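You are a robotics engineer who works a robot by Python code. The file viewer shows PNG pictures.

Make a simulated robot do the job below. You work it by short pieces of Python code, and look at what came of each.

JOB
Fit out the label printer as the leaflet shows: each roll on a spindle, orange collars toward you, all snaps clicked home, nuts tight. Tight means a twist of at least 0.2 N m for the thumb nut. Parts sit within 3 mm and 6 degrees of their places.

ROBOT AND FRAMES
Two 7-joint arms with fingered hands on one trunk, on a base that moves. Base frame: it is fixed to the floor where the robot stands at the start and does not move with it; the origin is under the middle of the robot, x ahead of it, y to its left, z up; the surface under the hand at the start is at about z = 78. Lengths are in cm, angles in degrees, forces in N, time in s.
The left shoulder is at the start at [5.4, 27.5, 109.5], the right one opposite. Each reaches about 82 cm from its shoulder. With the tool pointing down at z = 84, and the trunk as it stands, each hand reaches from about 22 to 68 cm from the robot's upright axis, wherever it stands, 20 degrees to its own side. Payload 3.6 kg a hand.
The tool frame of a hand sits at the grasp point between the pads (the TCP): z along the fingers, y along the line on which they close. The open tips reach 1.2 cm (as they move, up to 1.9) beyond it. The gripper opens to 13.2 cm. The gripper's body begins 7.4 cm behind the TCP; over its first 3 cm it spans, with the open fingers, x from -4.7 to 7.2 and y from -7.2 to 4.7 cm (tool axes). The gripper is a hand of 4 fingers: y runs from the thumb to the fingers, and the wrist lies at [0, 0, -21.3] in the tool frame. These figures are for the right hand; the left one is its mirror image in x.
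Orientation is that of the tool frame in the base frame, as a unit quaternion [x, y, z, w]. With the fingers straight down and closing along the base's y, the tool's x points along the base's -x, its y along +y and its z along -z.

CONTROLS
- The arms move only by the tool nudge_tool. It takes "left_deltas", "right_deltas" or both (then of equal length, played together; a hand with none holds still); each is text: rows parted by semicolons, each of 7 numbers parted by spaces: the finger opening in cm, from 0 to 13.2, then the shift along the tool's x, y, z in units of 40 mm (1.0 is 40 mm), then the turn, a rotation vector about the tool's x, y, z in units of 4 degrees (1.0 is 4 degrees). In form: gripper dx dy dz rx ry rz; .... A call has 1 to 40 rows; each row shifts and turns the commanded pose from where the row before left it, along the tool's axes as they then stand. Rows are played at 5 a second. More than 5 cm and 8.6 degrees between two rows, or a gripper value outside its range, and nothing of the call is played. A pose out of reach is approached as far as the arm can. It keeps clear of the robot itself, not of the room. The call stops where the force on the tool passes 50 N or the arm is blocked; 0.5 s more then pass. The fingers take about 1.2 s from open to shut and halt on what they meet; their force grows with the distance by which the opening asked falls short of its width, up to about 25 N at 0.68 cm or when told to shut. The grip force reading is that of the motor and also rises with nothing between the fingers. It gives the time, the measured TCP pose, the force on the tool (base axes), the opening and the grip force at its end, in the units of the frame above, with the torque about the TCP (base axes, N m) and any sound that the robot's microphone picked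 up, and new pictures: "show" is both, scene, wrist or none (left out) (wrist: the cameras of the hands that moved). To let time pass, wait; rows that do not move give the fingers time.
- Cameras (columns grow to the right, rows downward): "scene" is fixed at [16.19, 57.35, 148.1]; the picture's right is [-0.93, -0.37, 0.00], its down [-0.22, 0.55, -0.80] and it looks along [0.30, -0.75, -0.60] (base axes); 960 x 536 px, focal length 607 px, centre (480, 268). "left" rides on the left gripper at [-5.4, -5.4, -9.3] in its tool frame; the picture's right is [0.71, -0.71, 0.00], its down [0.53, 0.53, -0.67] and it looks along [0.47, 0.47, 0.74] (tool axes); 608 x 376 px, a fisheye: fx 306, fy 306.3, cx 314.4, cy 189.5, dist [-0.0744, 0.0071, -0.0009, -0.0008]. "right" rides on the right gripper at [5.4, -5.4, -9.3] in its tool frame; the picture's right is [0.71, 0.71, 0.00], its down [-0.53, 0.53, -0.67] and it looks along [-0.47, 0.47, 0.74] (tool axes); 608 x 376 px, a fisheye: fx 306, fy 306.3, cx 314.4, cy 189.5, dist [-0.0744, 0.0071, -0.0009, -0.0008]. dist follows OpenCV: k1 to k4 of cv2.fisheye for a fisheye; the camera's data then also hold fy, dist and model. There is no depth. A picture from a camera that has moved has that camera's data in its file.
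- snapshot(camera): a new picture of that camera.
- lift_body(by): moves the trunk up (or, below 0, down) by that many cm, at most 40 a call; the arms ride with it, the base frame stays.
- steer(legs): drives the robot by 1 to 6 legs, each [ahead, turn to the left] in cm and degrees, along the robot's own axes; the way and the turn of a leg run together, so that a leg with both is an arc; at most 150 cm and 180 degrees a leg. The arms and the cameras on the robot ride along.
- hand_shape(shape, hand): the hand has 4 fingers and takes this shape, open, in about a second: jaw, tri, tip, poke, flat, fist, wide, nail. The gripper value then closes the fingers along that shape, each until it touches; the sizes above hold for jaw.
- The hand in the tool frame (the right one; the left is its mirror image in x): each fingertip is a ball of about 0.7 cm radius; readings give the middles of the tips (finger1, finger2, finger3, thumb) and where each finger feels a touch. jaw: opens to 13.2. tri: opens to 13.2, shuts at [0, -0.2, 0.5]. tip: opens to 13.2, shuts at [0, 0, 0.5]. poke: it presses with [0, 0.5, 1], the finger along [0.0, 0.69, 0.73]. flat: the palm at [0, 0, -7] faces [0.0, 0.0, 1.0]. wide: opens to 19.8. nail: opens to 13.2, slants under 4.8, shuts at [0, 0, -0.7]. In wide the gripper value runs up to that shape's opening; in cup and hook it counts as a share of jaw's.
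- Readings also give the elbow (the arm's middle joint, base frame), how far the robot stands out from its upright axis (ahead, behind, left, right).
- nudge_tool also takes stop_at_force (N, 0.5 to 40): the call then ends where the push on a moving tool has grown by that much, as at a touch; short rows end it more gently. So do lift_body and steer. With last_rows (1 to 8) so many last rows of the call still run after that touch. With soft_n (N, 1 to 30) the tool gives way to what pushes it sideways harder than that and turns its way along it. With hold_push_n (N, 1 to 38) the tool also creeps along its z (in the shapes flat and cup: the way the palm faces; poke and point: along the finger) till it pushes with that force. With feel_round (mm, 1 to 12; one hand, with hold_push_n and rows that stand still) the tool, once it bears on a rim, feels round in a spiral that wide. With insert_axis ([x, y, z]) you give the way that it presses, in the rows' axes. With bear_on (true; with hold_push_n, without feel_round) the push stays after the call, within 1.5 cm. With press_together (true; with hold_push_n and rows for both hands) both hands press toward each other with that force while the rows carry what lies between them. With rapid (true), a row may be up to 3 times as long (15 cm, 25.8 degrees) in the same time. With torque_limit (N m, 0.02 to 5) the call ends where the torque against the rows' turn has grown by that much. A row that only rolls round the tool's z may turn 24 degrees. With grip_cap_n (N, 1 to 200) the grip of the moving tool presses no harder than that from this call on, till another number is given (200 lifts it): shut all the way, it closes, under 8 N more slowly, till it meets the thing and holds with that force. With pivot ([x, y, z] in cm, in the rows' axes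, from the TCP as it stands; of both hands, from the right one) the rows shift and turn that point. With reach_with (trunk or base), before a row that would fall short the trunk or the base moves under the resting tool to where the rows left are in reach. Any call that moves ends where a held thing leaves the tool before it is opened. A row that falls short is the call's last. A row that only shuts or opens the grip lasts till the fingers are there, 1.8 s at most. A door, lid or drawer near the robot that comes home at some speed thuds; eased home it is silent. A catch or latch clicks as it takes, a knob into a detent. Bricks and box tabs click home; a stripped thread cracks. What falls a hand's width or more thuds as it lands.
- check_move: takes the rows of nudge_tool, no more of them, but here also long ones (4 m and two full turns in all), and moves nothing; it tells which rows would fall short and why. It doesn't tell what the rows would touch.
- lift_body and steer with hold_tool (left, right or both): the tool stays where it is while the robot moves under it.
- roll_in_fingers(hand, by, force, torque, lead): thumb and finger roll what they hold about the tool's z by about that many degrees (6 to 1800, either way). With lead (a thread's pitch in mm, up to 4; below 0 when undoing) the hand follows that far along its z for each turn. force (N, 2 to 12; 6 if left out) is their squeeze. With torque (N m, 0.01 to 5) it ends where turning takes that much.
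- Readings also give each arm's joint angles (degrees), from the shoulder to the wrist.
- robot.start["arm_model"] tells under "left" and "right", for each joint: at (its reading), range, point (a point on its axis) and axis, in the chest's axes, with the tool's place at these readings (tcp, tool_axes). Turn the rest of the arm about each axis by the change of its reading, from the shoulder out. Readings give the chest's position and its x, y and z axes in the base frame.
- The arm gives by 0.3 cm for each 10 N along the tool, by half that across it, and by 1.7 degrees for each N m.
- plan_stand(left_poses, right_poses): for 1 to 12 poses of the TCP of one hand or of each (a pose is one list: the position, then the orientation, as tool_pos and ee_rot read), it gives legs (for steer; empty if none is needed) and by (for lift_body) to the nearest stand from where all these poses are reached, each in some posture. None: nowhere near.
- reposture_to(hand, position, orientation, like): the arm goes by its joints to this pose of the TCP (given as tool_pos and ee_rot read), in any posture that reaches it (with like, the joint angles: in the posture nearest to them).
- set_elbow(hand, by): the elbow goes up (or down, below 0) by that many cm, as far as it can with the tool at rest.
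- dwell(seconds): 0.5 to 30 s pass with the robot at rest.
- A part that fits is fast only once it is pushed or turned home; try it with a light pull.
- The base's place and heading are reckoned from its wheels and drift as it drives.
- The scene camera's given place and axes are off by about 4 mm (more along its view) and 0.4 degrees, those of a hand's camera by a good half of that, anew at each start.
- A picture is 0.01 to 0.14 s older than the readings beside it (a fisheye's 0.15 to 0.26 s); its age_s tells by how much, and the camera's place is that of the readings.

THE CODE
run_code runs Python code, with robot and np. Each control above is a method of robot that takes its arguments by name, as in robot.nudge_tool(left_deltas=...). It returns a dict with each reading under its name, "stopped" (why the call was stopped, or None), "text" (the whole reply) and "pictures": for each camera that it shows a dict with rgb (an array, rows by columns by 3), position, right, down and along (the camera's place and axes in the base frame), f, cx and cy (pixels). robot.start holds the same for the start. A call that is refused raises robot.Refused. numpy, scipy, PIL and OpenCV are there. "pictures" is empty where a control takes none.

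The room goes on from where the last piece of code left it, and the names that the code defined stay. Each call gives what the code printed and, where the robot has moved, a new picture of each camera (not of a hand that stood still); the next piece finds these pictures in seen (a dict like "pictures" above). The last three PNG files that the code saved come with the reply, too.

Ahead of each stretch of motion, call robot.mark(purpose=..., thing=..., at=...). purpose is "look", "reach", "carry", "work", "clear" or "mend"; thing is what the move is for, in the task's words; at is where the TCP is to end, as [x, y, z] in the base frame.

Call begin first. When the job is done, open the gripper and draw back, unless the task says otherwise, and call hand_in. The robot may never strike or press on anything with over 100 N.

Request:
begin()

```text
The code runs in /workdir/runs/start0.
time: 0.0
left_tool_pos: [41.83, -2.12, 100.5]
left_ee_rot: [0.0, 1.0, 0.0, -0.001]
left_contact_force: [0.3, 0.3, 0.0]
left_ft_torque: [-0.02, -0.03, 0.0]
left_finger_gap: 13.21
left_finger_force: 0.0
left_shape: jaw
left_fingertips: [[-7.33, 0.04, 0.54], [-0.01, 7.29, 0.56], [7.26, 0.03, 0.57], [0.0, -7.35, 0.55]]
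left_joint angles: [102.2, 22.6, -61.9, 84.1, -81.3, 102.4, -5.6]
left_elbow: [36.19, 25.74, 115.32]
right_tool_pos: [37.42, -32.79, 113.48]
right_ee_rot: [0.0, 1.0, 0.0, -0.001]
right_contact_force: [0.2, -0.4, -0.2]
right_ft_torque: [0.0, 0.0, -0.02]
right_finger_gap: 13.17
right_finger_force: 0.0
right_shape: jaw
right_fingertips: [[7.23, -0.01, 0.5], [-0.05, 7.24, 0.5], [-7.18, 0.01, 0.52], [-0.05, -7.26, 0.47]]
right_joint angles: [102.6, 82.5, -56.6, 105.0, -59.8, 115.2, 144.9]
right_elbow: [20.7, -51.98, 121.3]
trunk travel left (down, up): [-35.0, 32.6]
robot x, y, heading: [0.18, -0.22, 0.1]
stands out: [49.9, 25.4, 34.6, 58.8]
chest position: [1.46, 0.01, 107.28]
chest axes: [[0.998, 0.0, -0.0635], [0.0, 1.0, 0.0], [0.0635, 0.0, 0.998]]
at 0 s; pictures: scene, right, left
```

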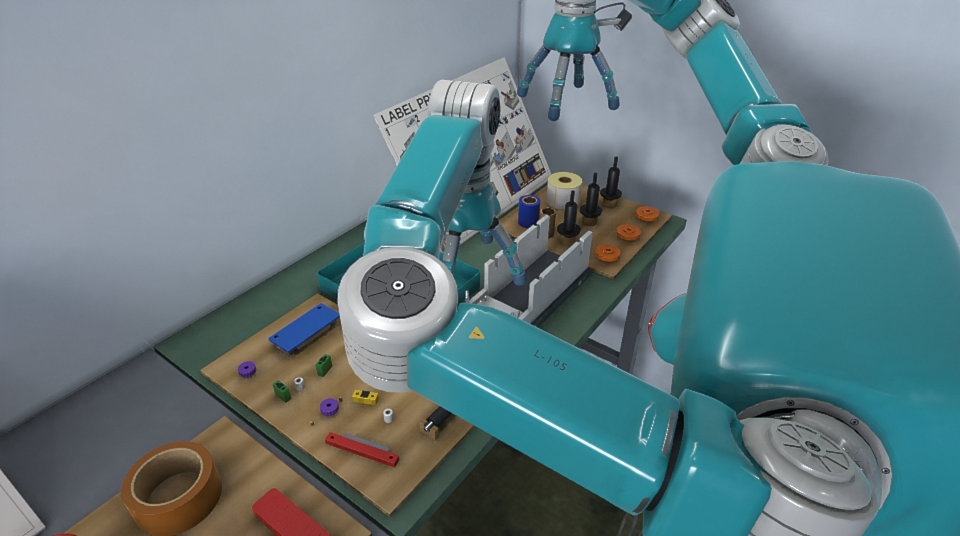

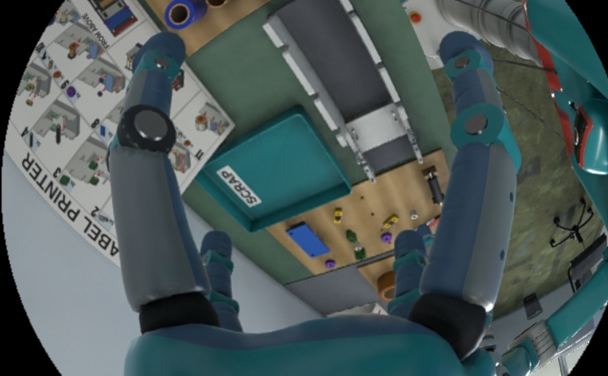

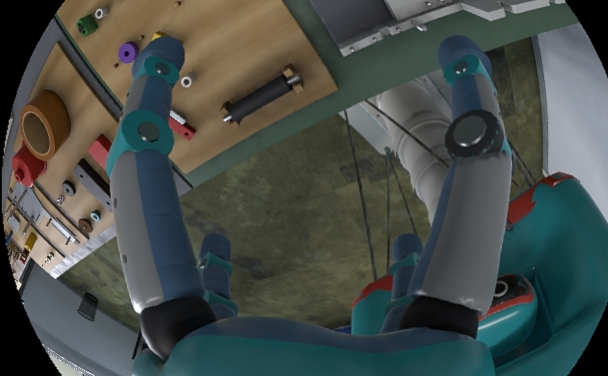

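```python
import os, json, cv2
from PIL import Image
print(robot.start.keys())
for k,v in robot.start.items():
    if k not in ('pictures','text'): print(k, v)
for k,p in robot.start['pictures'].items():
    print(k, {a:(b if a!='rgb' else b.shape) for a,b in p.items()})
print(os.getcwd(), os.listdir('.'))
print([x for x in dir(robot) if not x.startswith('_')])
def save(img,name,box=None,s=1):
    im=Image.fromarray(img)
    if box: im=im.crop(box)
    if s!=1: im=im.resize((int(im.width*s),int(im.height*s)),Image.LANCZOS)
    im.save(name)
P=robot.start['pictures']
save(P['scene']['rgb'],'a.png',(360,40,700,330),4)
save(P['scene']['rgb'],'b.png',(190,270,500,536),4)
save(P['right']['rgb'],'c.png',None,2.5)
```

```text
dict_keys(['stopped', 'text', 'time', 'left_tool_pos', 'left_ee_rot', 'left_contact_force', 'left_ft_torque', 'left_finger_gap', 'left_finger_force', 'left_shape', 'left_fingertips', 'left_joint angles', 'left_elbow', 'right_tool_pos', 'right_ee_rot', 'right_contact_force', 'right_ft_torque', 'right_finger_gap', 'right_finger_force', 'right_shape', 'right_fingertips', 'right_joint angles', 'right_elbow', 'trunk travel left (down, up)', 'robot x, y, heading', 'stands out', 'chest position', 'chest axes', 'pictures', 'arm_model'])
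stopped None
time 0.0
left_tool_pos [41.83, -2.12, 100.5]
left_ee_rot [0.0, 1.0, 0.0, -0.001]
left_contact_force [0.3, 0.3, 0.0]
left_ft_torque [-0.02, -0.03, 0.0]
left_finger_gap 13.21
left_finger_force 0.0
left_shape jaw
left_fingertips [[-7.33, 0.04, 0.54], [-0.01, 7.29, 0.56], [7.26, 0.03, 0.57], [0.0, -7.35, 0.55]]
left_joint angles [102.2, 22.6, -61.9, 84.1, -81.3, 102.4, -5.6]
left_elbow [36.19, 25.74, 115.32]
right_tool_pos [37.42, -32.79, 113.48]
right_ee_rot [0.0, 1.0, 0.0, -0.001]
right_contact_force [0.2, -0.4, -0.2]
right_ft_torque [0.0, 0.0, -0.02]
right_finger_gap 13.17
right_finger_force 0.0
right_shape jaw
right_fingertips [[7.23, -0.01, 0.5], [-0.05, 7.24, 0.5], [-7.18, 0.01, 0.52], [-0.05, -7.26, 0.47]]
right_joint angles [102.6, 82.5, -56.6, 105.0, -59.8, 115.2, 144.9]
right_elbow [20.7, -51.98, 121.3]
trunk travel left (down, up) [-35.0, 32.6]
robot x, y, heading [0.18, -0.22, 0.1]
stands out [49.9, 25.4, 34.6, 58.8]
chest position [1.46, 0.01, 107.28]
chest axes [[0.998, 0.0, -0.0635], [0.0, 1.0, 0.0], [0.0635, 0.0, 0.998]]
arm_model {'left': {'at': [102.22, 22.64, -61.87, 84.11, -81.35, 102.4, -5.63], 'range': [[-66.0, 170.0], [-23.0, 147.0], [-147.0, 147.0], [2.0, 144.0], [-164.0, 164.0], [-115.0, 115.0], [-172.0, 172.0]], 'point': [[1.89, 21.46, 0.14], [3.85, 27.55, 2.47], [12.96, 27.81, 4.63], [34.15, 25.58, 10.24], [37.73, 17.0, 12.88], [39.33, -2.04, 17.19], [39.68, -2.04, 11.71]], 'axis': [[0.0003, -0.9554, -0.2955], [-0.2126, -0.2888, 0.9335], [-0.9727, -0.0285, -0.2304], [0.2314, -0.1966, -0.9528], [-0.0818, 0.972, -0.2204], [0.9932, 0.0979, 0.0631], [-0.0634, 0.0001, 0.998]], 'slides': [False, False, False, False, False, False, False], 'tcp': [40.68, -2.04, -4.05], 'tool_axes': [[-0.998, 0.0001, -0.0634], [0.0001, 1.0, -0.0001], [0.0634, -0.0001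, -0.998]]}, 'right': {'at': [102.61, 82.47, -56.56, 104.96, -59.77, 115.23, 144.89], 'range': [[-66.0, 170.0], [-23.0, 147.0], [-147.0, 147.0], [2.0, 144.0], [-164.0, 164.0], [-115.0, 115.0], [-172.0, 172.0]], 'point': [[1.89, -21.45, 0.15], [3.85, -27.53, 2.49], [7.67, -35.4, 5.82], [18.38, -52.19, 15.26], [24.53, -47.33, 20.91], [34.18, -32.84, 29.88], [34.52, -32.84, 24.39]], 'axis': [[-0.0003, -0.9553, 0.2956], [0.2192, -0.2884, -0.9321], [0.4077, -0.8408, 0.3561], [-0.6714, -0.0118, 0.741], [0.4926, 0.7399, 0.4581], [-0.8164, 0.5752, -0.0511], [0.0626, 0.0002, -0.998]], 'slides': [False, False, False, False, False, False, False], 'tcp': [35.51, -32.84, 8.64], 'tool_axes': [[-0.998, 0.0001, -0.0626], [0.0001, 1.0, 0.0002], [0.0626, 0.0002, -0.998]]}}
scene {'position': array([ 16.19,  57.35, 148.1 ]), 'right': array([-0.9297, -0.3684,  0.    ]), 'down': array([-0.2199,  0.5549, -0.8024]), 'along': array([ 0.2956, -0.7459, -0.5968]), 'f': 607.2, 'cx': 480.0, 'cy': 268.0, 'age_s': 0.1, 'rgb': (536, 960, 3)}
right {'position': array([ 32.05, -38.23, 122.99]), 'right': array([-0.7074,  0.7068,  0.002 ]), 'down': array([0.5283, 0.5268, 0.6658]), 'along': array([ 0.4696,  0.4721, -0.7461]), 'f': 306.0, 'cx': 314.4, 'cy': 189.5, 'fy': 306.3, 'dist': array([-0.0744,  0.0071, -0.0009, -0.0008]), 'model': 'fisheye', 'age_s': 0.192, 'rgb': (376, 608, 3)}
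left {'position': array([ 47.23,  -7.51, 109.84]), 'right': array([-7.061e-01, -7.082e-01, -7.000e-04]), 'down': array([-0.5276,  0.5255,  0.6675]), 'along': array([-0.4722,  0.4717, -0.7447]), 'f': 306.0, 'cx': 314.4, 'cy': 189.5, 'fy': 306.3, 'dist': array([-0.0744,  0.0071, -0.0009, -0.0008]), 'model': 'fisheye', 'age_s': 0.215, 'rgb': (376, 608, 3)}
/workdir/runs/start0 ['now.json', '.link', '.new', '.mark', '.shown', 'printed.txt', 'pics']
['Refused', 'start']
at 0 s; pictures: a.png, b.png, c.png
```

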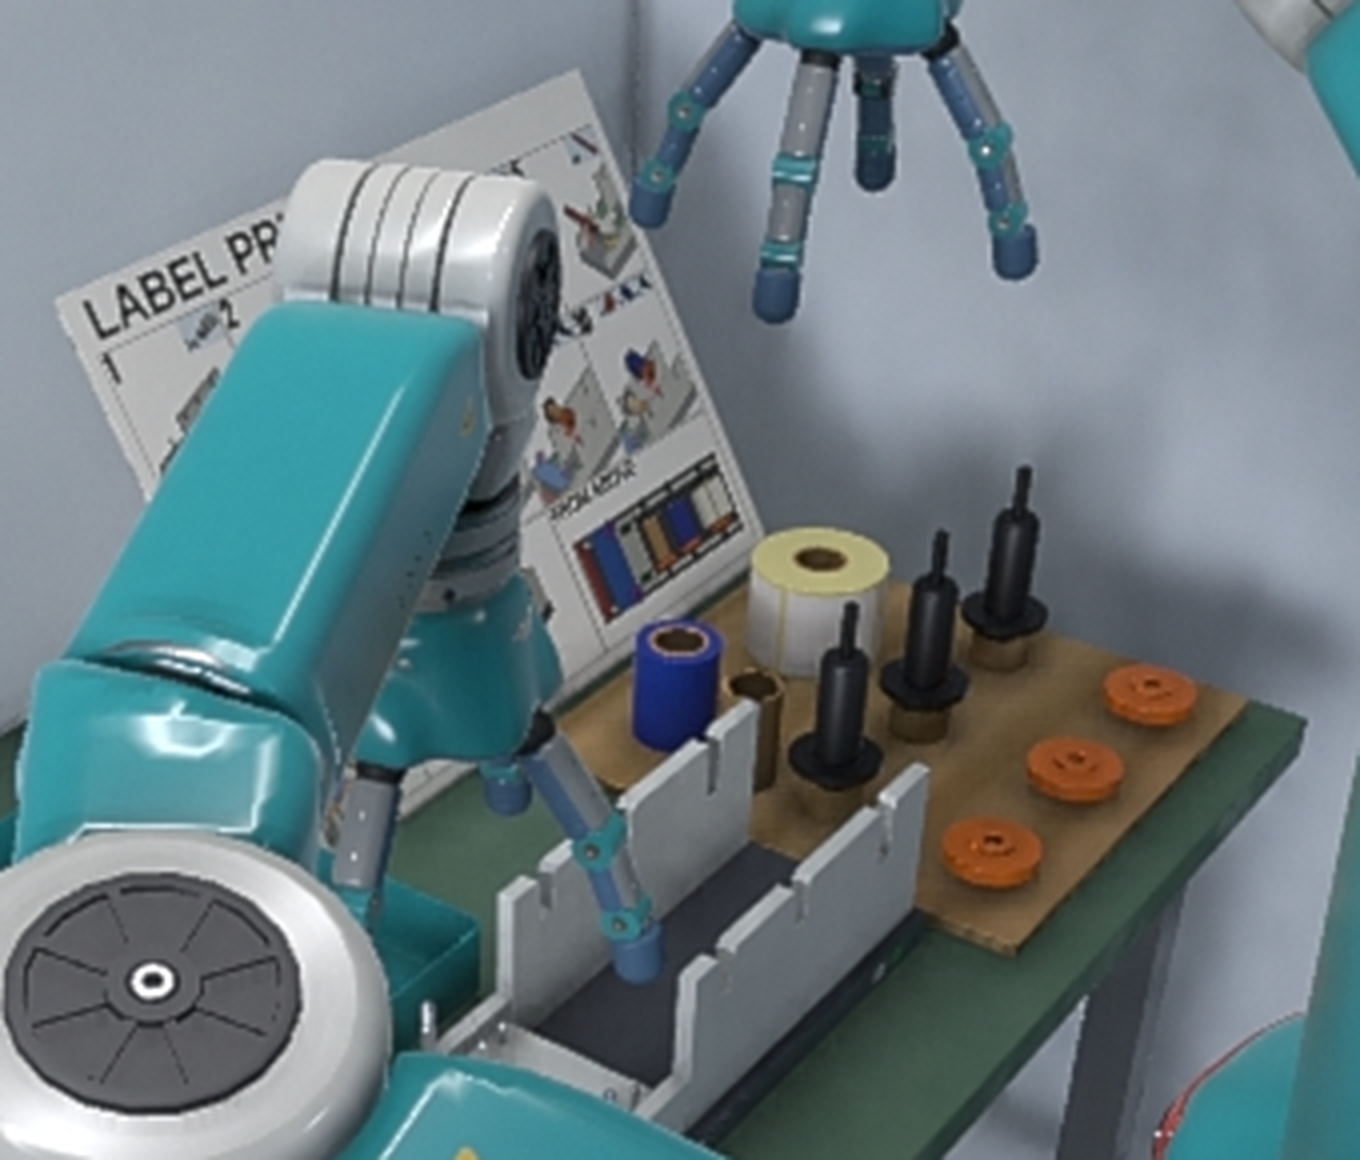

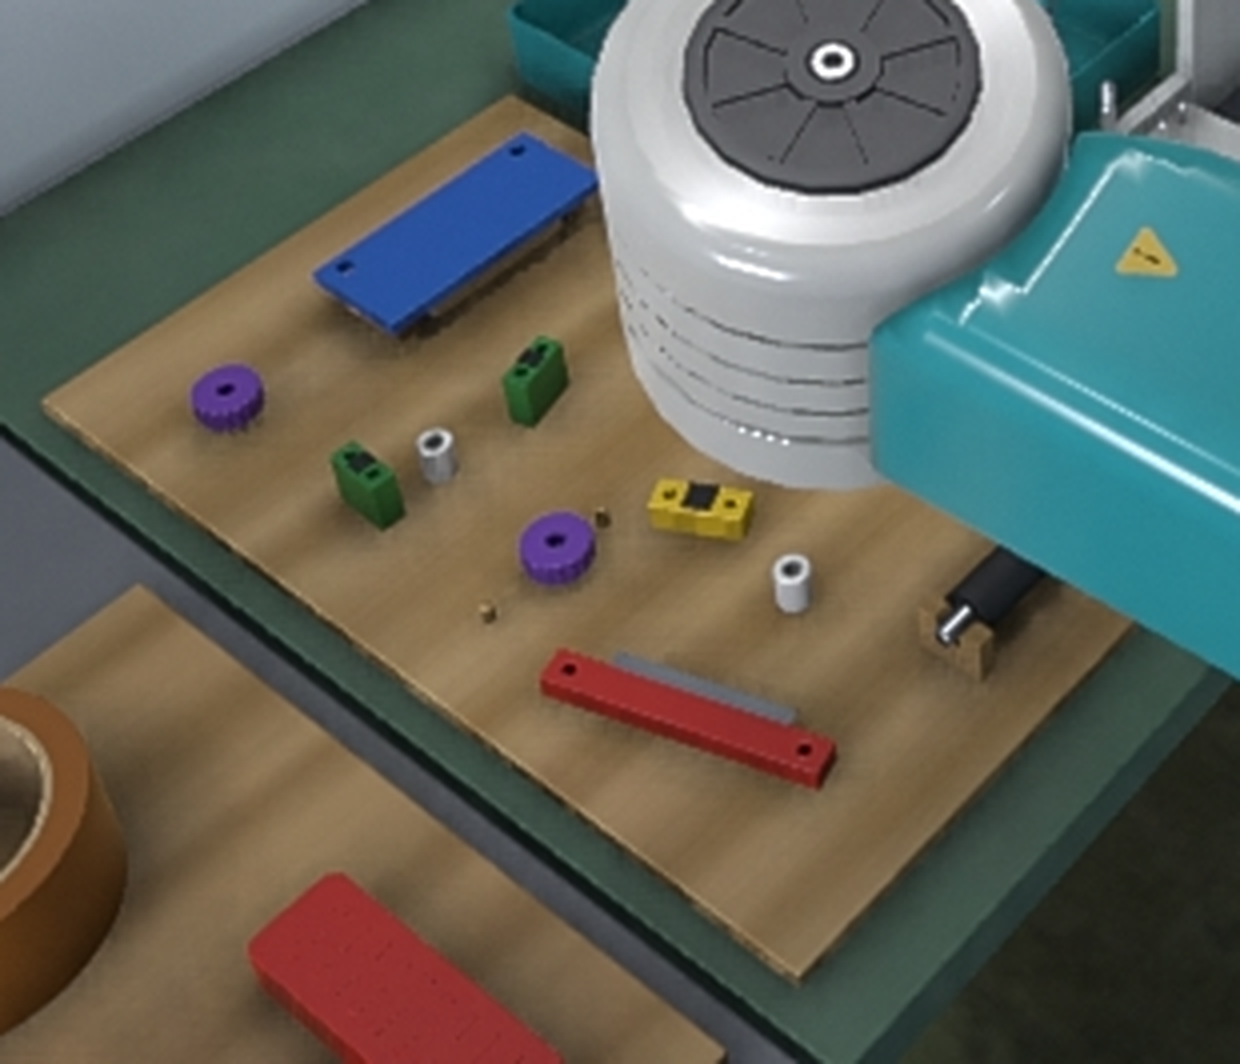

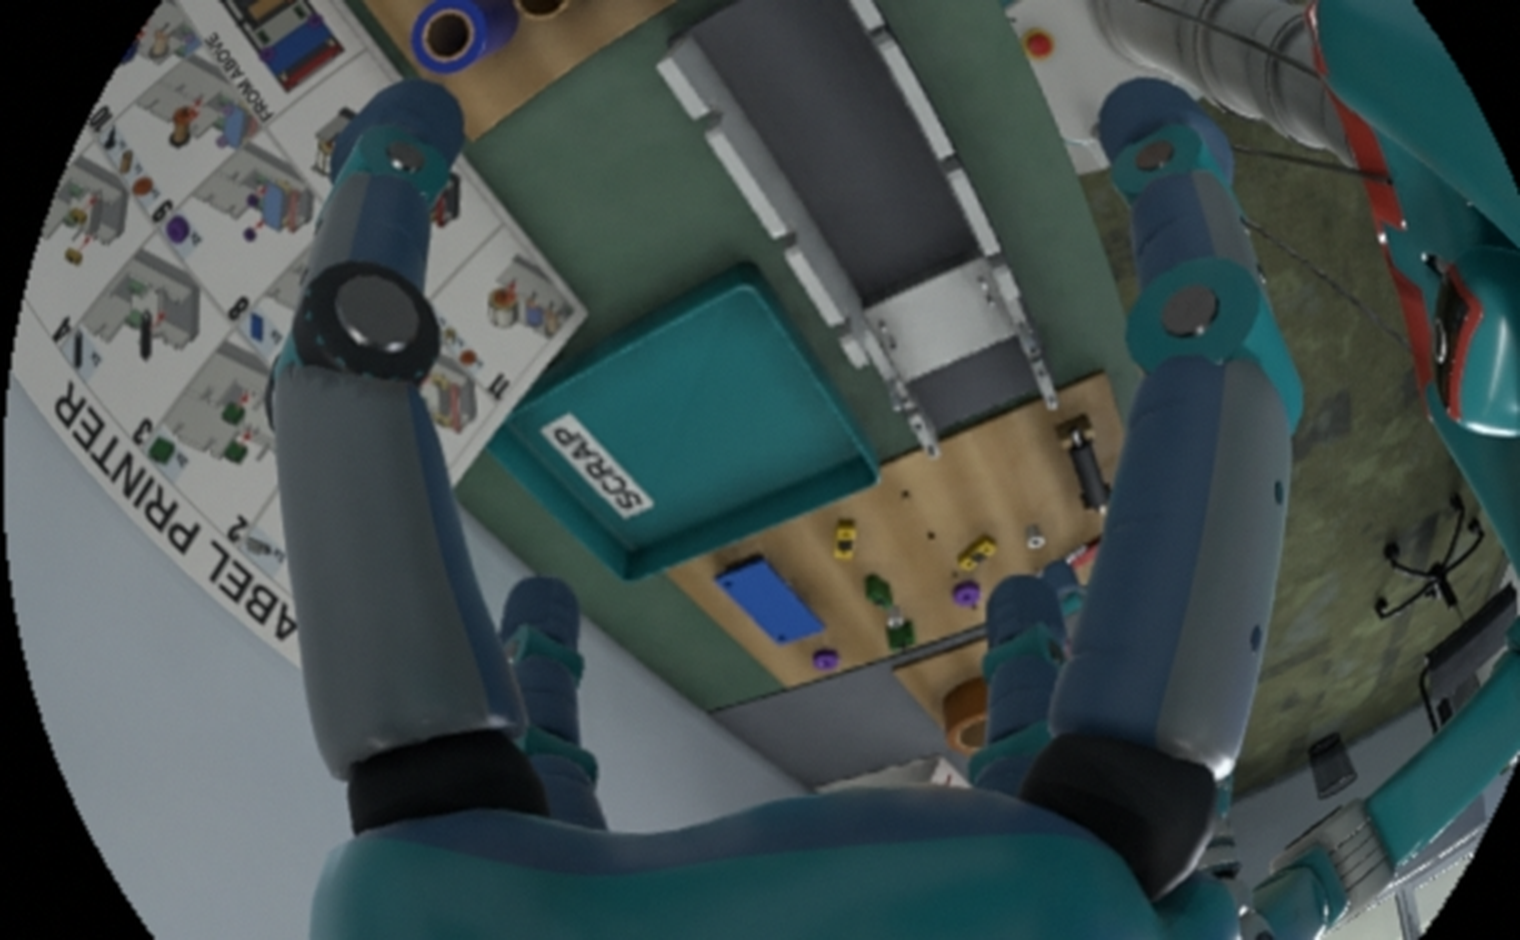

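```python
import time
from scipy.spatial.transform import Rotation as Rot
from scipy.optimize import least_squares
np.set_printoptions(precision=2,suppress=True,linewidth=150)
def camR(c):
    R=np.array([c['right'],c['down'],c['along']],float).T
    u,s,vt=np.linalg.svd(R); return u@vt
def proj(c,X):
    X=np.asarray(X,float); q=(X-c['position'])@camR(c)
    if c.get('model')=='fisheye':
        r=np.hypot(q[...,0],q[...,1]); th=np.arctan2(r,q[...,2]); k=c['dist']
        td=th*(1+k[0]*th**2+k[1]*th**4+k[2]*th**6+k[3]*th**8)
        s=td/np.maximum(r,1e-9)
        return np.stack([c['cx']+c['f']*q[...,0]*s,c['cy']+c['fy']*q[...,1]*s],-1)
    return np.stack([c['cx']+c['f']*q[...,0]/q[...,2],c['cy']+c['f']*q[...,1]/q[...,2]],-1)
def ray(c,uv):
    uv=np.asarray(uv,float)
    if c.get('model')=='fisheye':
        x=(uv[...,0]-c['cx'])/c['f']; y=(uv[...,1]-c['cy'])/c['fy']; td=np.hypot(x,y); th=td.copy(); k=c['dist']
        for i in range(12):
            f=th*(1+k[0]*th**2+k[1]*th**4+k[2]*th**6+k[3]*th**8)-td
            d=1+3*k[0]*th**2+5*k[1]*th**4+7*k[2]*th**6+9*k[3]*th**8
            th=th-f/d
        s=np.sin(th)/np.maximum(td,1e-9)
        q=np.stack([x*s,y*s,np.cos(th)],-1)
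    else:
        q=np.stack([(uv[...,0]-c['cx'])/c['f'],(uv[...,1]-c['cy'])/c['f'],np.ones(uv.shape[:-1])],-1)
        q=q/np.linalg.norm(q,axis=-1,keepdims=True)
    return q@camR(c).T
def onz(c,uv,z):
    d=ray(c,uv); t=(z-c['position'][2])/d[...,2]
    return c['position']+d*t[...,None]
def tri(*obs):
    A=np.zeros((3,3)); b=np.zeros(3)
    for c,uv in obs:
        d=ray(c,uv); M=np.eye(3)-np.outer(d,d); A+=M; b+=M@c['position']
    X=np.linalg.solve(A,b)
    return X,[np.round(proj(c,X)-np.array(uv),1) for c,uv in obs]
def planeview(c,O,U,V,w,h,s):
    # s px per cm; O top-left
    uu,vv=np.meshgrid((np.arange(int(w*s))+.5)/s,(np.arange(int(h*s))+.5)/s)
    X=np.array(O,float)+uu[...,None]*np.array(U,float)+vv[...,None]*np.array(V,float)
    m=proj(c,X).astype(np.float32)
    return cv2.remap(c['rgb'],m[...,0],m[...,1],cv2.INTER_CUBIC)
def topview(c,x0,x1,y0,y1,z,s,grid=5,name=None):
    # up = +x, left = +y
    im=planeview(c,[x1,y1,z],[0,-1,0],[-1,0,0],y1-y0,x1-x0,s).copy()
    if grid:
        for x in np.arange(np.ceil(x0/grid)*grid,x1+1e-6,grid):
            v=int((x1-x)*s); cv2.putText(im,f'{x:g}',(0,v-2),0,0.45,(255,255,0),1)
            for y in np.arange(np.ceil(y0/grid)*grid,y1+1e-6,grid):
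                u=int((y1-y)*s); cv2.drawMarker(im,(u,v),(255,255,0),cv2.MARKER_CROSS,7,1)
        for y in np.arange(np.ceil(y0/grid)*grid,y1+1e-6,grid):
            u=int((y1-y)*s); cv2.putText(im,f'{y:g}',(u+2,12),0,0.45,(255,255,0),1)
    if name: Image.fromarray(im).save(name)
    return im
S0,R0,L0=P['scene'],P['right'],P['left']
topview(S0,20,85,-75,45,78.5,12,name='a.png')
topview(R0,20,85,-75,45,78.5,12,name='b.png')
topview(L0,20,85,-75,45,78.5,12,name='c.png')
print(onz(R0,(235,126),78), onz(S0,(551,175),78))
print('blue roll top',tri((S0,(360+678/4,40+640/4)),(R0,(448/2.5,36/2.5))))
print('purple',tri((S0,(190+556/4,270+541/4)),(R0,(966/2.5,594/2.5)),(L0,(128,51))))
```

```text
[ 59.67 -29.88  78.  ] [ 48.81 -71.92  78.  ]
blue roll top (array([ 47.08, -48.34,  84.19]), [array([-0.3, -0.2]), array([ 0.3, -0.4])])
purple (array([58.01, 11.17, 80.07]), [array([-0.9,  0.1]), array([0.1, 0.8]), array([ 2.2, -0.9])])
at 0 s; pictures: a.png, b.png, c.png
```

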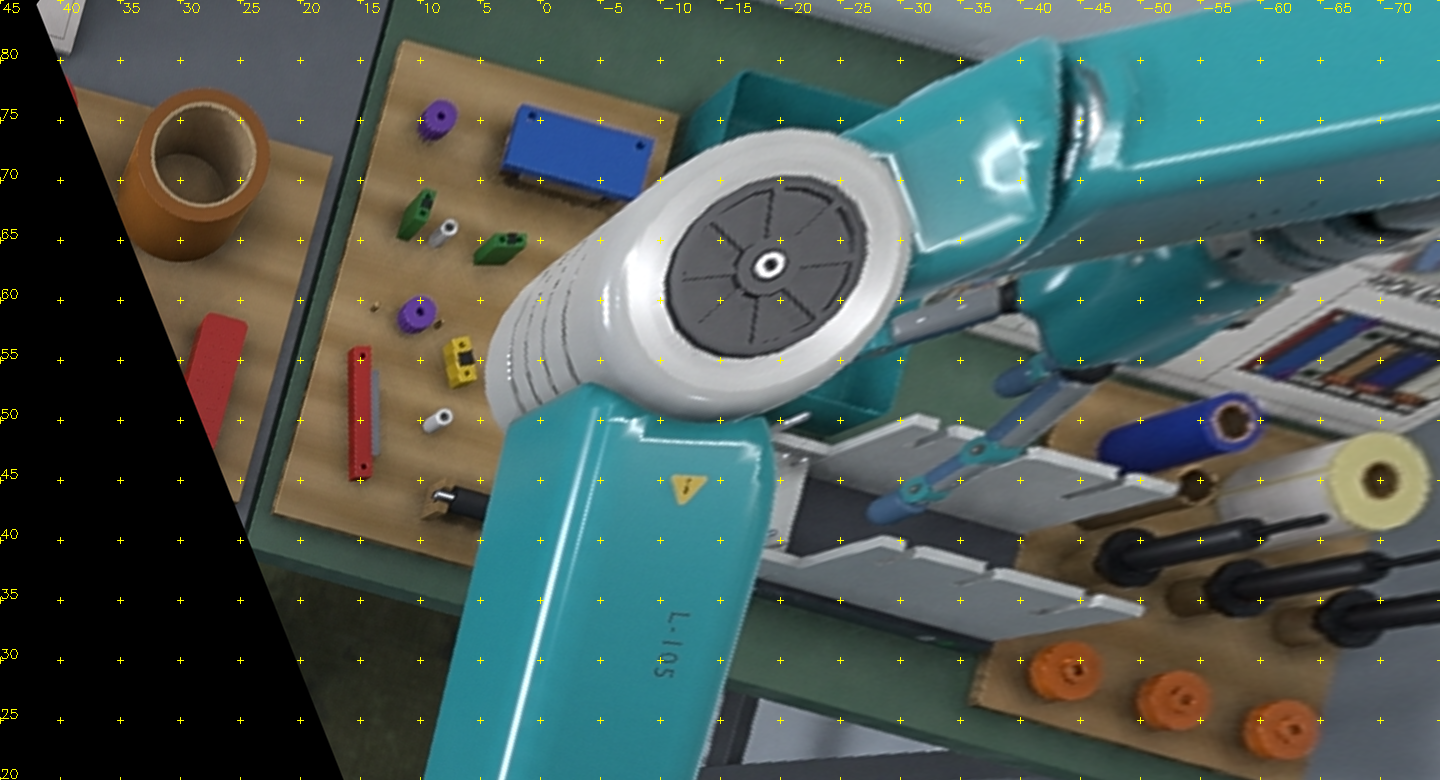

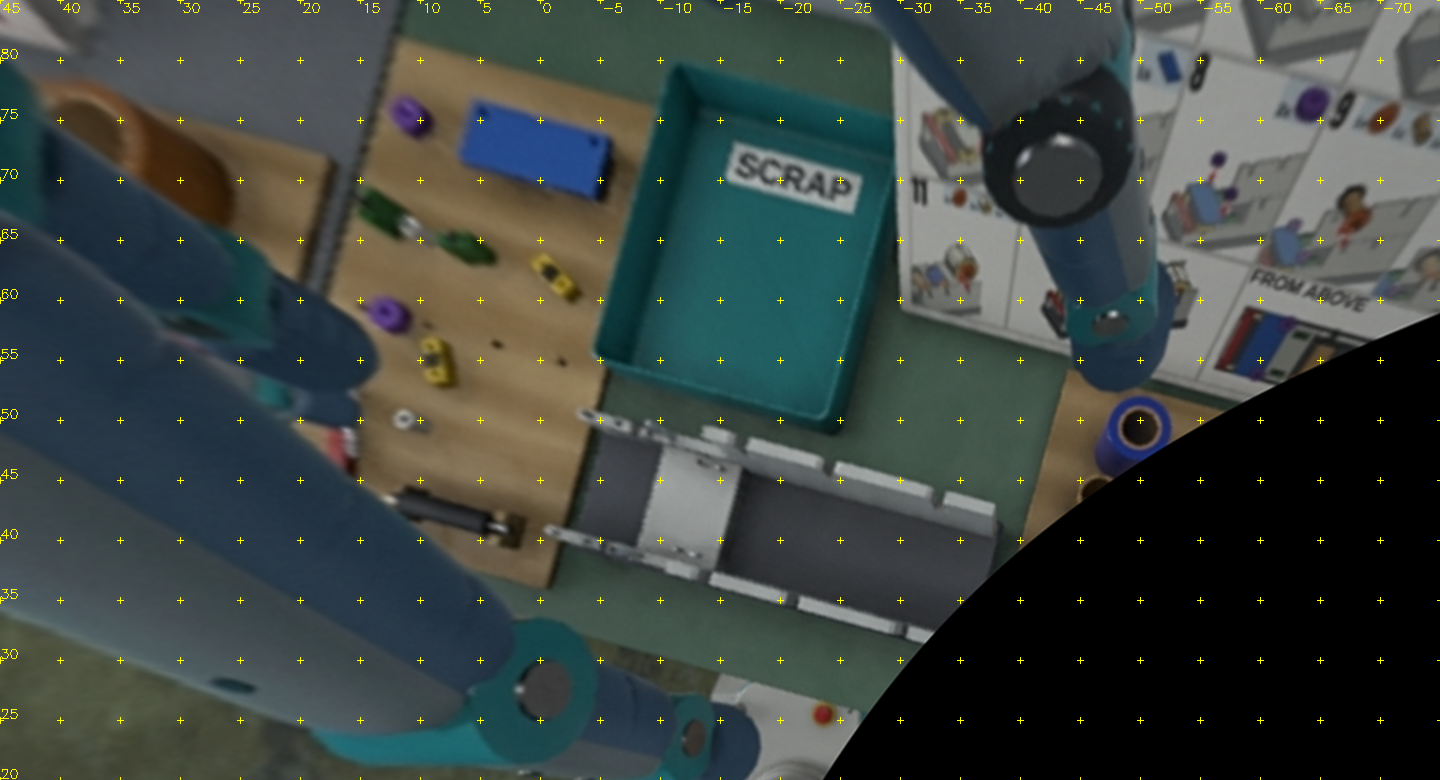

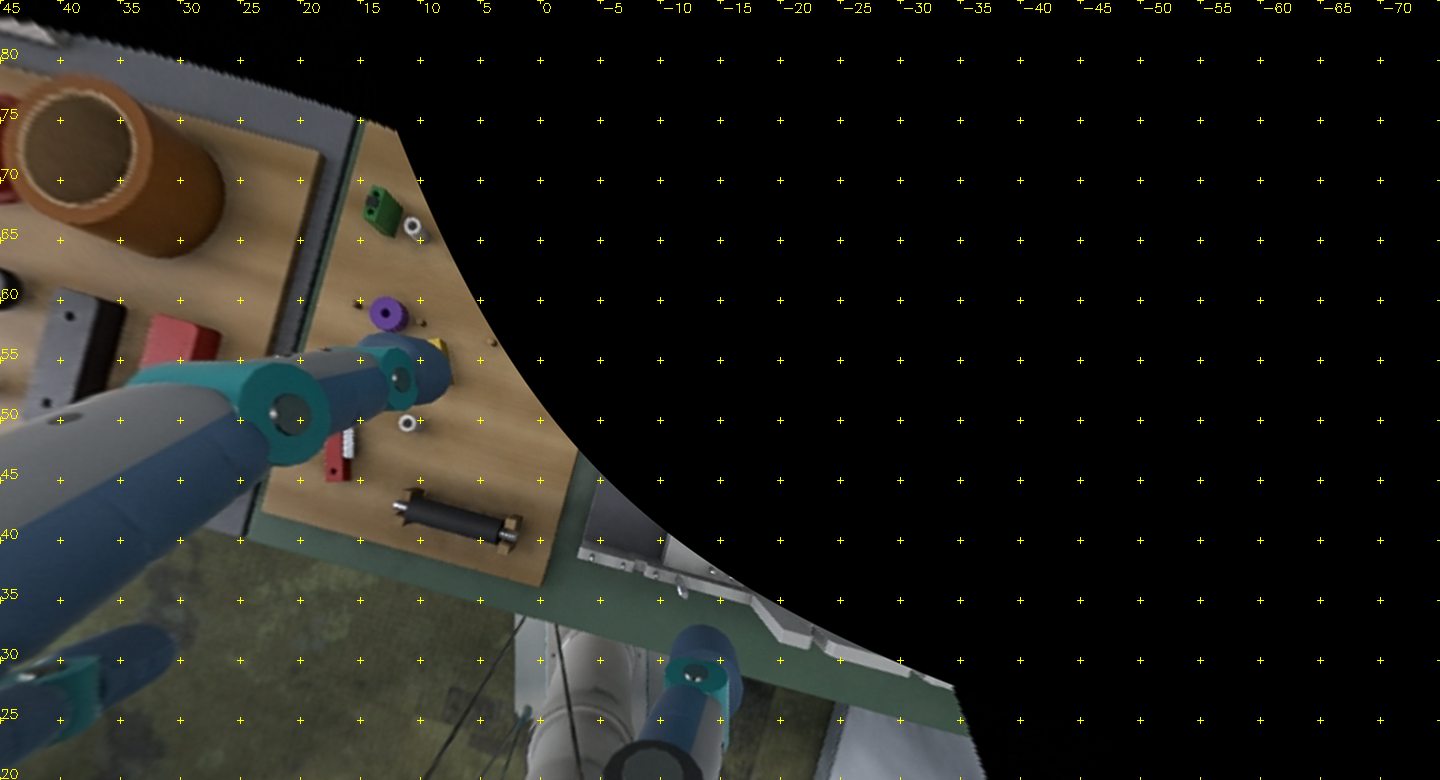

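```python
# leaflet: bottom-left O, direction a (yaw), tilt t, width w, height h
def lf(p):
    ox,oy,a,t,w,h=p
    U=np.array([np.sin(a),-np.cos(a),0]); N=np.array([np.cos(a),np.sin(a),0])
    V=N*np.sin(t)+np.array([0,0,1])*np.cos(t)
    O=np.array([ox,oy,78.1]); return O,U,V,w,h
def res(p):
    O,U,V,w,h=lf(p)
    r=[proj(S0,O+V*h)-(360+55/4,40+299/4),proj(S0,O+V*h+U*w)-(360+578/4,40+68/4),proj(R0,O)-(587/2.5,315/2.5),[(p[2]+np.radians(14.3))*100]]
    # right edge point & bottom edge
    X=onz(R0,(468/2.5,142/2.5),78.1); N=np.array([np.cos(p[2]),np.sin(p[2]),0]); r.append([(X-O)@N*3])
    return np.concatenate(r)
s=least_squares(res,[59.7,-30,-0.25,0.5,43,33]); print(s.x,np.degrees(s.x[2:4]),s.fun)
LO,LU,LV,Lw,Lh=lf(s.x)
def leaf(c,name,s=30,box=None):
    u0,v0,u1,v1=box if box else (0,0,Lw,Lh)
    im=planeview(c,LO+LV*(Lh-v0)+LU*u0,LU,-LV,u1-u0,v1-v0,s); Image.fromarray(im).save(name); return im
leaf(R0,'a.png');leaf(S0,'b.png')
print(LO,LU,LV,LO+LU*Lw/2+LV*Lh/2)
```

```text
[ 59.34 -29.88  -0.26   0.49  41.63  29.9 ] [-15.09  28.33] [ 0.08  0.18 -0.1  -0.23  1.15 -0.94 -1.38 -2.53]
[ 59.34 -29.88  78.1 ] [-0.26 -0.97  0.  ] [ 0.46 -0.12  0.88] [ 60.77 -51.82  91.26]
at 0 s; pictures: a.png, b.png
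```

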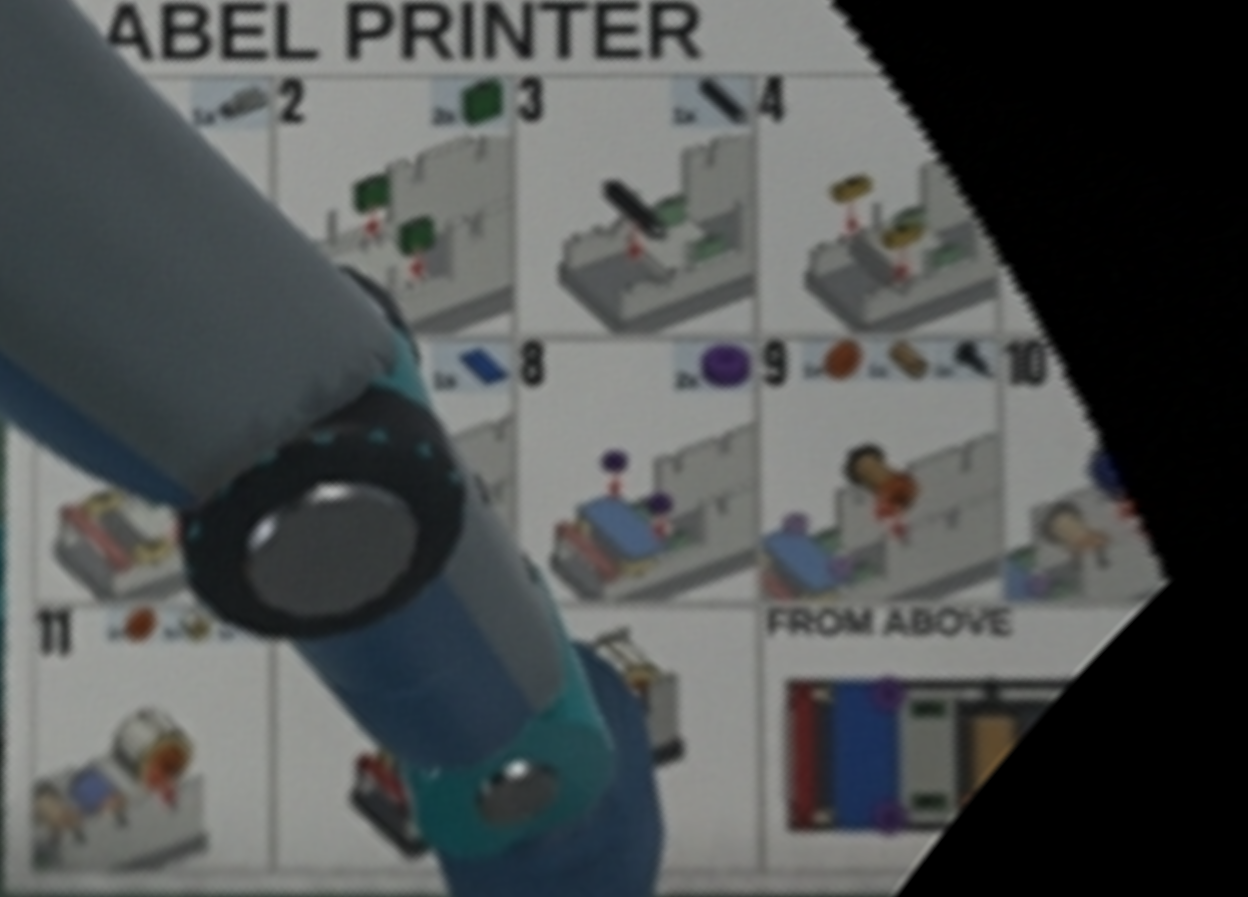

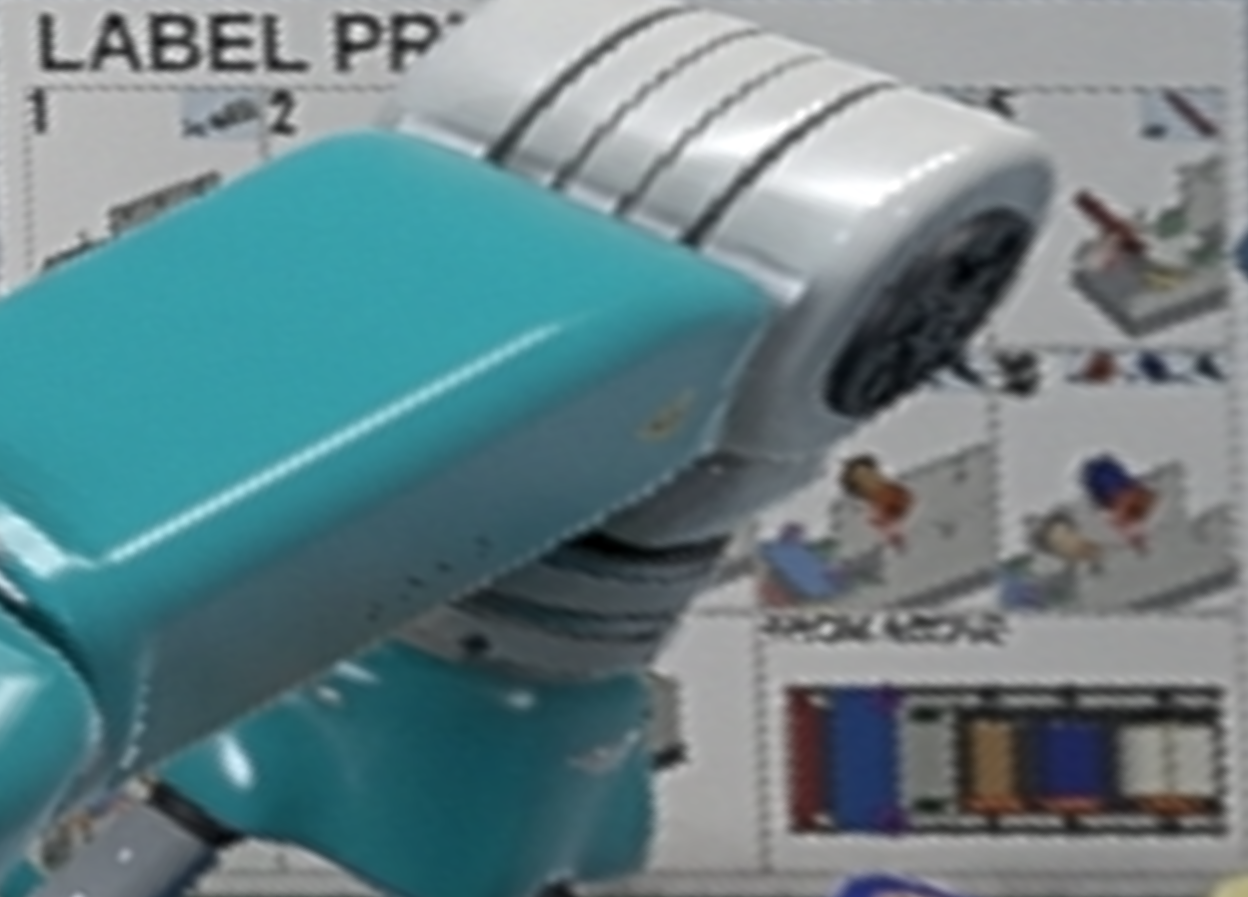

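```python
from scipy.spatial.transform import Slerp
from scipy.interpolate import CubicSpline, PchipInterpolator
ST={'r':robot.start}
GAP={'left':13.2,'right':13.2}
LOG=[]
def upd(r):
    if 'left_tool_pos' in r: ST['r']=r
    return r
def pose(h):
    r=ST['r']; return np.array(r[h+'_tool_pos'],float),Rot.from_quat(r[h+'_ee_rot'])
def down(yaw):
    # tool straight down, tool y at (90+yaw) deg
    return Rot.from_euler('z',yaw,degrees=True)*Rot.from_quat([0,1,0,0])
def yawof(R):
    y=R.apply([0,1,0]); return np.degrees(np.arctan2(y[1],y[0]))-90
def rows_from(p0,R0,seq):
    out=[];p,R=np.array(p0,float),R0
    for q,Q,g in seq:
        d=R.inv().apply(np.array(q)-p)/4; w=np.degrees((R.inv()*Q).as_rotvec())/4
        out.append(' '.join([f'{g:.2f}']+[f'{x:.4f}' for x in list(d)+list(w)])); p,R=np.array(q,float),Q
    return ';'.join(out)
def path(p0,R0,g0,way,step=3.5,rstep=7.5,blend=3.0,n=None,ease=True):
    # way: list of (pos,R or None,gap or None); corners rounded by blend cm
    Ps=[np.array(p0,float)];Rs=[R0];Gs=[g0]
    for w in way:
        Ps.append(np.array(w[0],float)); Rs.append(w[1] if len(w)>1 and w[1] is not None else Rs[-1]); Gs.append(w[2] if len(w)>2 and w[2] is not None else Gs[-1])
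    L=[max(np.linalg.norm(Ps[i+1]-Ps[i])/step,np.degrees((Rs[i].inv()*Rs[i+1]).magnitude())/rstep,1e-3) for i in range(len(Ps)-1)]
    T=np.concatenate([[0],np.cumsum(L)]); Ps=np.array(Ps); sl=Slerp(T,Rot.concatenate(Rs))
    def lin(t): return np.array([np.interp(t,T,Ps[:,k]) for k in range(3)])
    def f(t):
        for i in range(1,len(T)-1):
            b=min(blend/step,L[i-1]/2,L[i]/2)
            if b>0 and abs(t-T[i])<b:
                s=(t-T[i]+b)/(2*b); return (1-s)**2*lin(T[i]-b)+2*s*(1-s)*Ps[i]+s*s*lin(T[i]+b)
        return lin(t)
    N=n or int(np.ceil(T[-1]+(1.5 if ease else 0)))
    N=max(N,1)
    w=np.ones(N)
    if ease and N>=3: w[0]=0.55; w[-1]=0.35; w[-2]=0.75
    ts=np.cumsum(w)/w.sum()*T[-1]; ts[-1]=T[-1]
    return [(f(t),sl([min(t,T[-1])])[0],float(np.interp(t,T,Gs))) for t in ts]
def brief(r,hs=('left','right')):
    print('t',r.get('time'),'stopped:',r.get('stopped'))
    for h in hs:
        R=Rot.from_quat(r[h+'_ee_rot'])
        print(' ',h,r[h+'_tool_pos'],'yaw %.1f'%yawof(R),'z',np.round(R.apply([0,0,1]),3).tolist(),'F',r[h+'_contact_force'],'T',r[h+'_ft_torque'],'gap',r[h+'_finger_gap'],'grip',r[h+'_finger_force'],'J',r[h+'_joint angles'])
    ex={k:v for k,v in r.items() if k not in robot.start and k not in('pictures',)}
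    if ex: print('  extra',ex)
def plan(h,way,**k):
    p,R=pose(h); return rows_from(p,R,path(p,R,GAP[h],way,**k))
def chk(h,way,**k):
    r=robot.check_move(**{h+'_deltas':plan(h,way,**k)}); print(r['text']); return r
PSI=-14.3
cam_t={'right':np.array([5.4,-5.4,-9.3]),'left':np.array([-5.4,-5.4,-9.3])}
def q(R): return R.as_quat().round(4).tolist()
r=robot.plan_stand(left_poses=[[74.5,10,80]+q(down(PSI)),[72,-1,80]+q(down(PSI)),[38,-8,84]+q(down(PSI)),[48,-14,84]+q(down(PSI)),[42,7,80]+q(down(PSI))])
print(r['text'])
chk('left',[([74.5,10,80],down(PSI))])
chk('left',[([66,12.5,80.5],down(PSI))])
chk('left',[([64,4,80.5],down(PSI))])
chk('right',[([50,-43,98],down(-60))])
```

```text
legs: [[7.5, 0.0], [0.0, -30.0]]
by: -20.0
left hand would fall short: row 9, 10, 11, 12, 13, 14 (row 9: the arm is stretched; short by 2.9 cm and 1.0 degrees; no clear posture reaches the last pose from here; it does with the base 20.0 cm ahead and 0.0 to the left; with reach_with the robot looks for a place from which the rows are in reach)
left fingertips at the last pose, as now bent (base frame): [[81.5, 8.3, 79.6], [76.3, 17.2, 79.6], [67.4, 11.9, 79.6], [72.7, 3.0, 79.6]]
left hand would fall short: row 10, 11, 12 (row 10: the arm is stretched; short by 0.3 cm and 0.0 degrees; the last pose is in reach with the trunk moved by -15.0 cm; with reach_with the robot looks for a place from which the rows are in reach)
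left fingertips at the last pose, as now bent (base frame): [[73.0, 10.8, 80.2], [67.8, 19.7, 80.1], [58.9, 14.4, 80.1], [64.2, 5.5, 80.1]]
left hand would fall short: row 9, 10, 11 (row 9: the arm is stretched; short by 1.4 cm and 1.0 degrees; no clear posture reaches the last pose from here; it does with the base 10.0 cm ahead and 0.0 to the left; it does with the tool turned by [-7.0, -29.0, 0.0] degrees about the base axes; with reach_with the robot looks for a place from which the rows are in reach)
left fingertips at the last pose, as now bent (base frame): [[71.0, 2.3, 80.2], [65.8, 11.2, 80.1], [56.9, 5.9, 80.1], [62.2, -3.0, 80.1]]
every row is in reach
right fingertips at the last pose, as now bent (base frame): [[46.4, -36.8, 97.6], [56.2, -39.5, 97.6], [53.6, -49.3, 97.6], [43.7, -46.7, 97.6]]
at 0 s; pictures: scene
```

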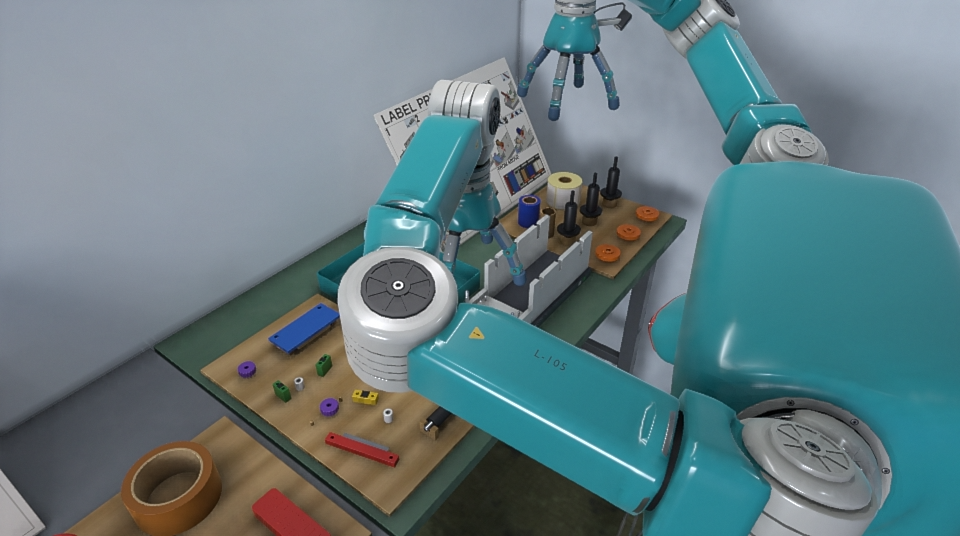

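```python
AM=robot.start['arm_model']
def fk(h,J,chest=None):
    m=AM[h]; R=np.eye(3); t=np.zeros(3); pts=[]
    for a,p,j,j0 in zip(m['axis'],m['point'],J,m['at']):
        a=np.array(a)/np.linalg.norm(a); p=np.array(p)
        pts.append(R@p+t)
        Q=Rot.from_rotvec(a*np.radians(j-j0)).as_matrix()
        t=t+R@(p-Q@p); R=R@Q
    tcp=R@np.array(m['tcp'])+t; T=R@np.array(m['tool_axes']).T
    if chest is None: chest=(np.array(ST['r']['chest position']),np.array(ST['r']['chest axes']).T)
    c,C=chest
    return c+C@tcp,Rot.from_matrix(C@T),[c+C@x for x in pts]
for h in ('left','right'):
    p,R,pts=fk(h,robot.start[h+'_joint angles']); print(p,R.as_quat(),pts[3],pts[1])
def ik(h,p,R,J0,chest=None,w=0.01):
    rg=np.array(AM[h]['range']); J0=np.clip(J0,rg[:,0]+1,rg[:,1]-1)
    def f(J):
        a,b,_=fk(h,J,chest); return np.concatenate([a-p,np.degrees((b*R.inv()).as_rotvec())*0.5,w*(J-J0)])
    s=least_squares(f,J0,bounds=(rg[:,0],rg[:,1])); return s.x,np.linalg.norm(s.fun[:6])
# table frame
cU=np.array([np.cos(np.radians(PSI)),np.sin(np.radians(PSI)),0]); cV=np.array([-cU[1],cU[0],0]); cZ=np.array([0,0,1.])
def T2B(u,v,z): return cU*u+cV*v+cZ*z
def B2T(X): X=np.asarray(X); return np.stack([X@cU,X@cV,X[...,2]],-1)
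for nm,uv in dict(tab_fr=(686,219),tab_fl=(402,536),tab_bl=(155,347),tab_back=(360,223)).items(): print(nm,B2T(onz(S0,uv,78)))
d=ray(S0,(520,50)); 
for u in (85,90,95,100): t=(u-S0['position']@cU)/(d@cU); print(B2T(S0['position']+t*d))
def tview(c,u0,u1,v0,v1,z,s,grid=1,name=None):
    im=planeview(c,T2B(u1,v1,z),-cV,-cU,v1-v0,u1-u0,s).copy()
    if grid:
        for x in np.arange(np.ceil(u0/grid)*grid,u1+1e-6,grid):
            v=int((u1-x)*s); cv2.putText(im,f'{x:g}',(0,v+4),0,0.42,(255,255,0),1)
            for y in np.arange(np.ceil(v0/grid)*grid,v1+1e-6,grid):
                u=int((v1-y)*s); cv2.drawMarker(im,(u,v),(255,255,0),cv2.MARKER_CROSS,4,1)
        for y in np.arange(np.ceil(v0/grid)*grid,v1+1e-6,grid):
            u=int((v1-y)*s); cv2.putText(im,f'{y:g}',(u-8,12),0,0.42,(255,255,0),1)
    if name: Image.fromarray(im).save(name)
    return im
tview(R0,34,56,-30,12,83,32,2,'a.png')
save(L0['rgb'],'b.png',(300,0,608,260),4)
save(S0['rgb'],'c.png',(440,200,640,380),6)
```

```text
[ 41.77  -2.04 100.62] [ 0.  1.  0. -0.] [ 36.19  25.57 115.31] [  5.46  27.56 109.5 ]
[ 37.45 -32.84 113.62] [ 0.  1. -0. -0.] [ 20.76 -52.19 121.34] [  5.46 -27.52 109.52]
tab_fr [ 31.06 -57.39  78.  ]
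tab_fl [32.5  32.95 78.  ]
tab_bl [87.36 32.29 78.  ]
tab_back [ 87.19 -14.74  78.  ]
[ 85.   -72.94 100.63]
[ 90.   -80.87  97.79]
[ 95.   -88.81  94.95]
[100.   -96.75  92.11]
at 0 s; pictures: a.png, b.png, c.png
```

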